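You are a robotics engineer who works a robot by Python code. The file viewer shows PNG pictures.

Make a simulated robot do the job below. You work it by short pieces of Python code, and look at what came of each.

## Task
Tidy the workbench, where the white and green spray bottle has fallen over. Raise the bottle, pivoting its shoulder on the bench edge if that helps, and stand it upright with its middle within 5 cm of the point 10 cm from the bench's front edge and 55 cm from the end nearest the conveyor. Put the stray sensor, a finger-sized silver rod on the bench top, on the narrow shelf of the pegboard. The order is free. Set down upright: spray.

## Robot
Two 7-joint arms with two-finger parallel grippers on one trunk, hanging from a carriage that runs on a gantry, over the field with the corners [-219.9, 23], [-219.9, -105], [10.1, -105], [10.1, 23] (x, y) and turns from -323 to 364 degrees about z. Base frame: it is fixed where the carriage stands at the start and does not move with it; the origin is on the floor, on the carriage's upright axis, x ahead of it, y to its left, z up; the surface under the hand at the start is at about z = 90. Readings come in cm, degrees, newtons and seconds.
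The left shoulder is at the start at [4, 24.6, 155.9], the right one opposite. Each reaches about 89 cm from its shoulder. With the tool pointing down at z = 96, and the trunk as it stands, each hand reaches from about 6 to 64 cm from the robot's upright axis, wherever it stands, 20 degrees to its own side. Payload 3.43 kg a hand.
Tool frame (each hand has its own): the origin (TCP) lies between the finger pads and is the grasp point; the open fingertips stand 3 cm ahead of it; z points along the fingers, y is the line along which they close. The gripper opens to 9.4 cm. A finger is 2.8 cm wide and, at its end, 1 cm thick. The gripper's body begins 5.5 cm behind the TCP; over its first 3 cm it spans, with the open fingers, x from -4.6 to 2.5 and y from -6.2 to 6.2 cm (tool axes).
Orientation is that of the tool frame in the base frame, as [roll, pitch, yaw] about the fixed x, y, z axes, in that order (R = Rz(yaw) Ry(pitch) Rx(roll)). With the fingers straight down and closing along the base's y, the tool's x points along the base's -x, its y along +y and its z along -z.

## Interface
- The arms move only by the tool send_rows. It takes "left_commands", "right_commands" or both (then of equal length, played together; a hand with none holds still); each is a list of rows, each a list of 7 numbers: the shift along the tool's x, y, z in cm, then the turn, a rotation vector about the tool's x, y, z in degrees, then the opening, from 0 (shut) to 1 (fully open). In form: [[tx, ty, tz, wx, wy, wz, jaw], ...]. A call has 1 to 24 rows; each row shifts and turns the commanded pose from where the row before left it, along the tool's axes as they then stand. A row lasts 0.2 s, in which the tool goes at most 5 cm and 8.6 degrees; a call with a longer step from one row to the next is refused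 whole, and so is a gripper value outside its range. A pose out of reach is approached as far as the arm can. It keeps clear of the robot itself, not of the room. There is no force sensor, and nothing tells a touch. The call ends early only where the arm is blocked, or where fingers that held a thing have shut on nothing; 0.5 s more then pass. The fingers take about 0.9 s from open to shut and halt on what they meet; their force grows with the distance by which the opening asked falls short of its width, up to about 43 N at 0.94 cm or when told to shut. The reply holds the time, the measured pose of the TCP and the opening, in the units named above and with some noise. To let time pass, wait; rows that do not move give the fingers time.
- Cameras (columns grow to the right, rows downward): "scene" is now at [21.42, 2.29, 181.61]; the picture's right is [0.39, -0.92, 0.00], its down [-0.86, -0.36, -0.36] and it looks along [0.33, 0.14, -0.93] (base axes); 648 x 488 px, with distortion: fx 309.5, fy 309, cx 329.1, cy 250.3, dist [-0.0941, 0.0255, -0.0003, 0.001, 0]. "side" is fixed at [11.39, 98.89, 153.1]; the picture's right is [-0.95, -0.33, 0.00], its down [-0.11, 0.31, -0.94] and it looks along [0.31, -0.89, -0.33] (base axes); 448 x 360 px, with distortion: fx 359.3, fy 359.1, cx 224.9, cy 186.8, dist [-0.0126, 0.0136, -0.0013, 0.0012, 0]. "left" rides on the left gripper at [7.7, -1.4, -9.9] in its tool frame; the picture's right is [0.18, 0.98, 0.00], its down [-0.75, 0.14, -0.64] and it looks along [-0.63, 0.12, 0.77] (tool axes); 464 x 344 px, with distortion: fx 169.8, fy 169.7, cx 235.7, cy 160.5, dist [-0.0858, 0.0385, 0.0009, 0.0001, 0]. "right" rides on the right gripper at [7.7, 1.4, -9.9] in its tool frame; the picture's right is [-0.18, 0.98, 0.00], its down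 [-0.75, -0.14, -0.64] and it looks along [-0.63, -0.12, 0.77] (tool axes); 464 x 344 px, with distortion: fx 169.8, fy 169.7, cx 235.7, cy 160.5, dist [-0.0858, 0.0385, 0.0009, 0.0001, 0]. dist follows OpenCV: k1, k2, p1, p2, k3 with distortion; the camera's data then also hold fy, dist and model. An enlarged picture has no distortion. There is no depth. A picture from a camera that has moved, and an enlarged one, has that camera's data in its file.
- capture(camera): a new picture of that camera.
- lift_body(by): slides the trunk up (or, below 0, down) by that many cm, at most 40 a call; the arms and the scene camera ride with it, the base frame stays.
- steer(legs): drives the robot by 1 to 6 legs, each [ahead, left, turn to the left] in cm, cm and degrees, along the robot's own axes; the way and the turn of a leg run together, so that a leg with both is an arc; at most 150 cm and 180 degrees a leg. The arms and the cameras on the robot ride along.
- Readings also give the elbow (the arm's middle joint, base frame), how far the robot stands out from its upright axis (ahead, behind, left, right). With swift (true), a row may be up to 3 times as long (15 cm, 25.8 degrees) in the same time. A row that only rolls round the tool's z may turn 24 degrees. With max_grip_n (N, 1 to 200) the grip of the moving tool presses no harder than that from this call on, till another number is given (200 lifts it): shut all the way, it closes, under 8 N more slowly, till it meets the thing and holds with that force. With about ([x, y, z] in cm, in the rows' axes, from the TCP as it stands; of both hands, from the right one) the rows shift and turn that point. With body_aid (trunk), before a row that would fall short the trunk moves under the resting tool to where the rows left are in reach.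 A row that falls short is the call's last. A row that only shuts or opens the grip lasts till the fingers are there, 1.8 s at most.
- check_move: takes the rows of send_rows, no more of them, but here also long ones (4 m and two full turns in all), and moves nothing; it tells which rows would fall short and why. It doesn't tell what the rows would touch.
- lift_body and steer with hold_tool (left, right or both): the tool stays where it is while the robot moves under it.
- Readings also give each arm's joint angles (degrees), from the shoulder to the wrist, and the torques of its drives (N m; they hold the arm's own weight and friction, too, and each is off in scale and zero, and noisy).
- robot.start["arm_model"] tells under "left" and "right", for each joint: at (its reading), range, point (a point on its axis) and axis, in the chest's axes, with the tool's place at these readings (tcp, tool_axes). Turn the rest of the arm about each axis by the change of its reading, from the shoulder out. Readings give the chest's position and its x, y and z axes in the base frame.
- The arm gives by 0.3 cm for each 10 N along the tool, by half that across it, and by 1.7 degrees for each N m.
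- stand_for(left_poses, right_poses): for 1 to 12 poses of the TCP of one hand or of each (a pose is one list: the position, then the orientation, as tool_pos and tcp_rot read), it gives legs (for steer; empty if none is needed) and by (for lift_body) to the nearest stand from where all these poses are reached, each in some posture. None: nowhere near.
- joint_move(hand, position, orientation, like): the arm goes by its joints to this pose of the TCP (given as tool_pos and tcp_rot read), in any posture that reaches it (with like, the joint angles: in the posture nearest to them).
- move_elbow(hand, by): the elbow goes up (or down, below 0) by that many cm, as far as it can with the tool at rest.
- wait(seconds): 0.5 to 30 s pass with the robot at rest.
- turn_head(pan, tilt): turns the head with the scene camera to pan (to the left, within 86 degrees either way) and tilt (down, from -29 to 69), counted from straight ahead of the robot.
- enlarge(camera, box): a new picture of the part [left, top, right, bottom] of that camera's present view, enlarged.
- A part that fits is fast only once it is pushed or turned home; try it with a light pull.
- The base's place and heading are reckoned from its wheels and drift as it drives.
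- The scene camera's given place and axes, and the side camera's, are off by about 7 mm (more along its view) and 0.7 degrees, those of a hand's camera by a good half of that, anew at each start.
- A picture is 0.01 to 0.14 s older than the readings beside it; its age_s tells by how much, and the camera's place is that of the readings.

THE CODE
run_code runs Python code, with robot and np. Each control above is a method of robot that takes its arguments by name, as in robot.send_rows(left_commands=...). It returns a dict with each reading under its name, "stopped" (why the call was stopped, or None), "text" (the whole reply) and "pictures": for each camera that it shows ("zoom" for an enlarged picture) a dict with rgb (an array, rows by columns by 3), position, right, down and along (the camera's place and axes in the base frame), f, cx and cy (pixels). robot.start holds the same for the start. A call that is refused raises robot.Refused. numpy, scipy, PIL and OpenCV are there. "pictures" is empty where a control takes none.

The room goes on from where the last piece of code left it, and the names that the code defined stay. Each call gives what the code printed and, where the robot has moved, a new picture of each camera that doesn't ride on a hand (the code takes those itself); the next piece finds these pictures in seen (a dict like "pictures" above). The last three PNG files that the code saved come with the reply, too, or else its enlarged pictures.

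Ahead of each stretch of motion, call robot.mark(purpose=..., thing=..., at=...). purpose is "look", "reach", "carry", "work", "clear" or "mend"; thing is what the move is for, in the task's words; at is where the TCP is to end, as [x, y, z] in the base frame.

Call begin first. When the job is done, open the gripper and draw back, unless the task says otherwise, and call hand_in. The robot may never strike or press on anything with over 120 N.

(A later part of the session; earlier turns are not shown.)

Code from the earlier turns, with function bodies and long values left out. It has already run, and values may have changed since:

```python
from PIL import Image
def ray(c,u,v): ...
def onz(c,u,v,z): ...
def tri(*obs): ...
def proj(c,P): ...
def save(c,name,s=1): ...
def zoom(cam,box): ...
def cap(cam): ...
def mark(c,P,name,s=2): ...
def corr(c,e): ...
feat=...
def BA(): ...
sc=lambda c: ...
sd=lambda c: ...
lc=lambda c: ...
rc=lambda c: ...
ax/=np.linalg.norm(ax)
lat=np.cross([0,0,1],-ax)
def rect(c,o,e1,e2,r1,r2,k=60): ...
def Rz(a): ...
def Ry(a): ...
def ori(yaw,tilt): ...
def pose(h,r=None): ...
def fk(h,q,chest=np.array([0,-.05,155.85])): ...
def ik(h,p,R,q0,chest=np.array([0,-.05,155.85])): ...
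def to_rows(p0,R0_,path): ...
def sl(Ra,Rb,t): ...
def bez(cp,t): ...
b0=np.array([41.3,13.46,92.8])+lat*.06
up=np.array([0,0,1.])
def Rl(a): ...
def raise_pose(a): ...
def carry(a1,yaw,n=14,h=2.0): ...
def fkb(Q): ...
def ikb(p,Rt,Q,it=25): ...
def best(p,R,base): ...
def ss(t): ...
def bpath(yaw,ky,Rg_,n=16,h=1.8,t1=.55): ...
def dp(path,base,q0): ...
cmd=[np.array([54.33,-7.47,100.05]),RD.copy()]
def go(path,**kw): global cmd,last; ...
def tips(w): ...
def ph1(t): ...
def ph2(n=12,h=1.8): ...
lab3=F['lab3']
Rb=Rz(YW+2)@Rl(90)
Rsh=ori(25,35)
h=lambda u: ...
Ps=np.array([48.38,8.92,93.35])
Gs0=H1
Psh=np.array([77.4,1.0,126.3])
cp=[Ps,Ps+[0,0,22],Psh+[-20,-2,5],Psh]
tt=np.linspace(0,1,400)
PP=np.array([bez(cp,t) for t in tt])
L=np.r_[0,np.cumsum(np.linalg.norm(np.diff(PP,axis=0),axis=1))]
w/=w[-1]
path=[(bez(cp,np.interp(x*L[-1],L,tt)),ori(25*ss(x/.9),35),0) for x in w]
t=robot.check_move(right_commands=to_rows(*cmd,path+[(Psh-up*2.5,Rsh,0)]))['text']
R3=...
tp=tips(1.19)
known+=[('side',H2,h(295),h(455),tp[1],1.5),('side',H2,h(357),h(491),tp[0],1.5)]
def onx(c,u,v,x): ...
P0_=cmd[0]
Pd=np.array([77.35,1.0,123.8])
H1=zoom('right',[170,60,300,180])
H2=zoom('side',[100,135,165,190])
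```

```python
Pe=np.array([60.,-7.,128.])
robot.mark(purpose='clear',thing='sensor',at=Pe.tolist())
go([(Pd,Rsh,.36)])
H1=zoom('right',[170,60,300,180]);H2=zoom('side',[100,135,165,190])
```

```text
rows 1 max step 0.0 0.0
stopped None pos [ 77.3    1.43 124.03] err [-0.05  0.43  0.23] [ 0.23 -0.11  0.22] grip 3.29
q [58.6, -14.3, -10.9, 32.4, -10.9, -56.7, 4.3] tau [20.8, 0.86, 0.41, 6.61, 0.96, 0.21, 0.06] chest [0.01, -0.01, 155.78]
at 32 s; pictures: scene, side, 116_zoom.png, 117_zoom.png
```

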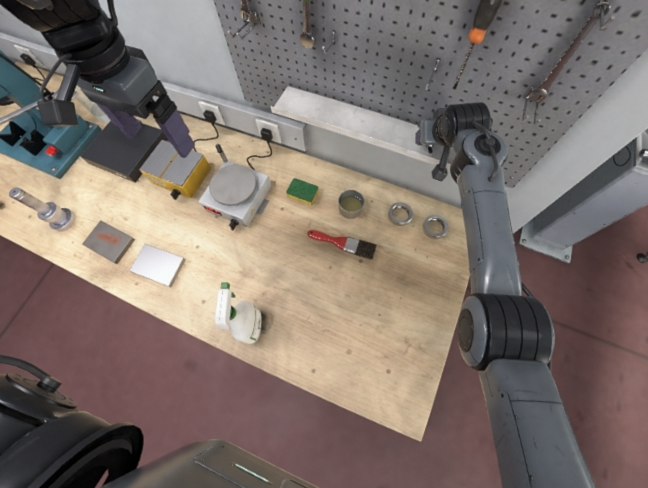

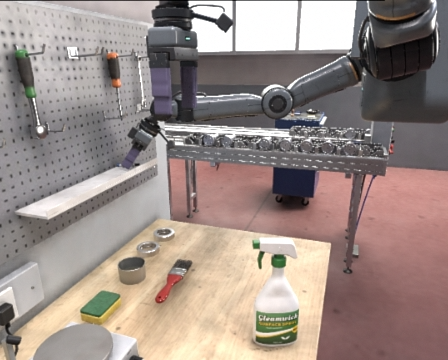

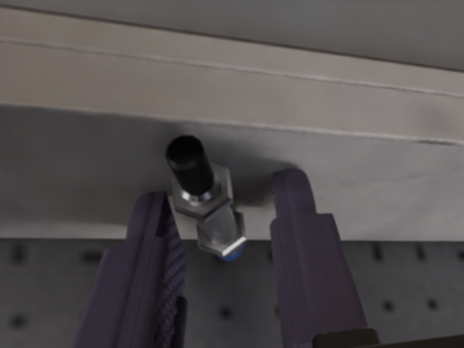

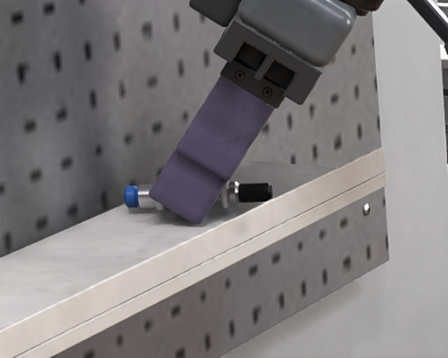

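```python
cp=[Pd,Pd+[-.8,-.4,4.5],Pd+[-6,-2.8,4.2],Pe]
path=[(bez(cp,t),Rsh,j) for t,j in [(.08,.36),(.2,.36),(.35,.36),(.5,.36),(.64,.5),(.77,.7),(.88,.9),(.96,1),(1,1)]]
t=robot.check_move(right_commands=to_rows(*cmd,path))['text'];print(t)
if 'every row' in t: go(path)
H1=zoom('scene',[395,110,475,180]);H2=zoom('side',[100,135,165,190]);H3=zoom('scene',[190,270,310,360]);H4=zoom('side',[210,225,340,360])
for n,X,u,v in [('lab3',lab3,356,374),('ridge1',b0+ax*26.8+lat*4.2,187,102)]:
    o=Rb@(X-b0);print(n,(onz(sc(H3),u,v,90.05+o[2])-o).round(2))
save(H1,'a.png');save(H3,'b.png');Image.fromarray(np.hstack([H2['rgb'],H4['rgb']]).astype(np.uint8)).save('c.png')
```

```text
every row is in reach
rows 9 max step 3.38 0.0
stopped None pos [ 59.9   -6.96 127.89] err [-0.1   0.04 -0.11] [-0.19  0.02  0.29] grip 9.42
q [26.0, -14.3, 2.8, 96.0, -58.4, -89.9, 32.8] tau [17.38, -5.36, -2.78, 7.44, 0.42, 0.53, 0.03] chest [0.01, -0.05, 155.83]
lab3 [22.85 29.58 90.05]
ridge1 [22.85 29.32 90.05]
at 35 s; pictures: scene, side, a.png, b.png, c.png
```

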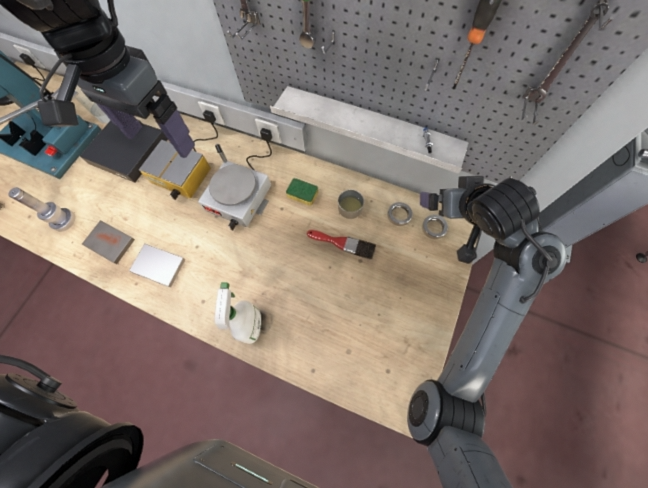

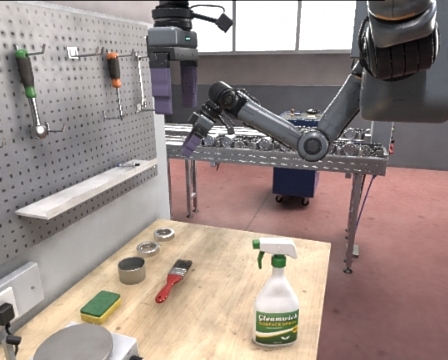

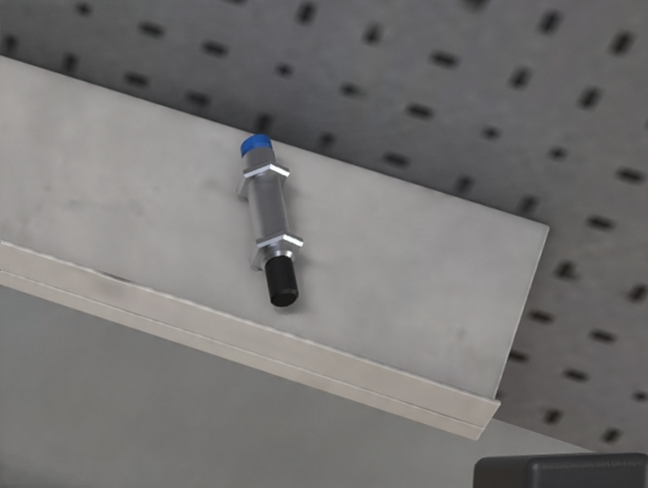

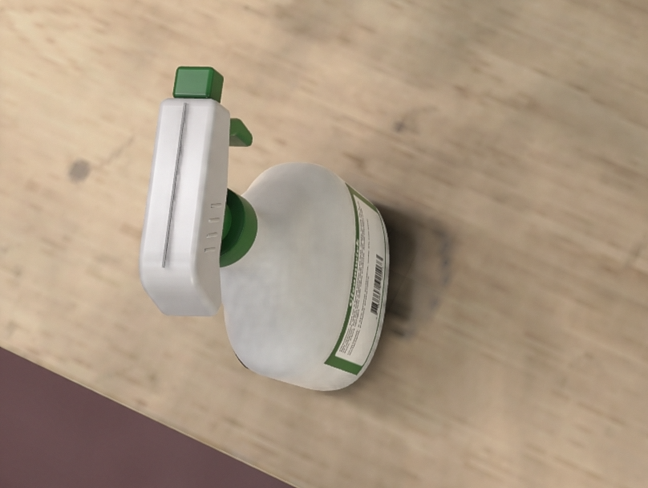

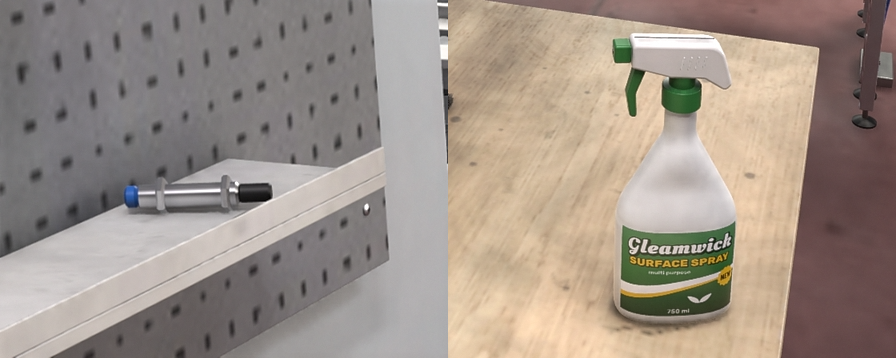

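Request:
hand_in()

```text
Handed in.
```

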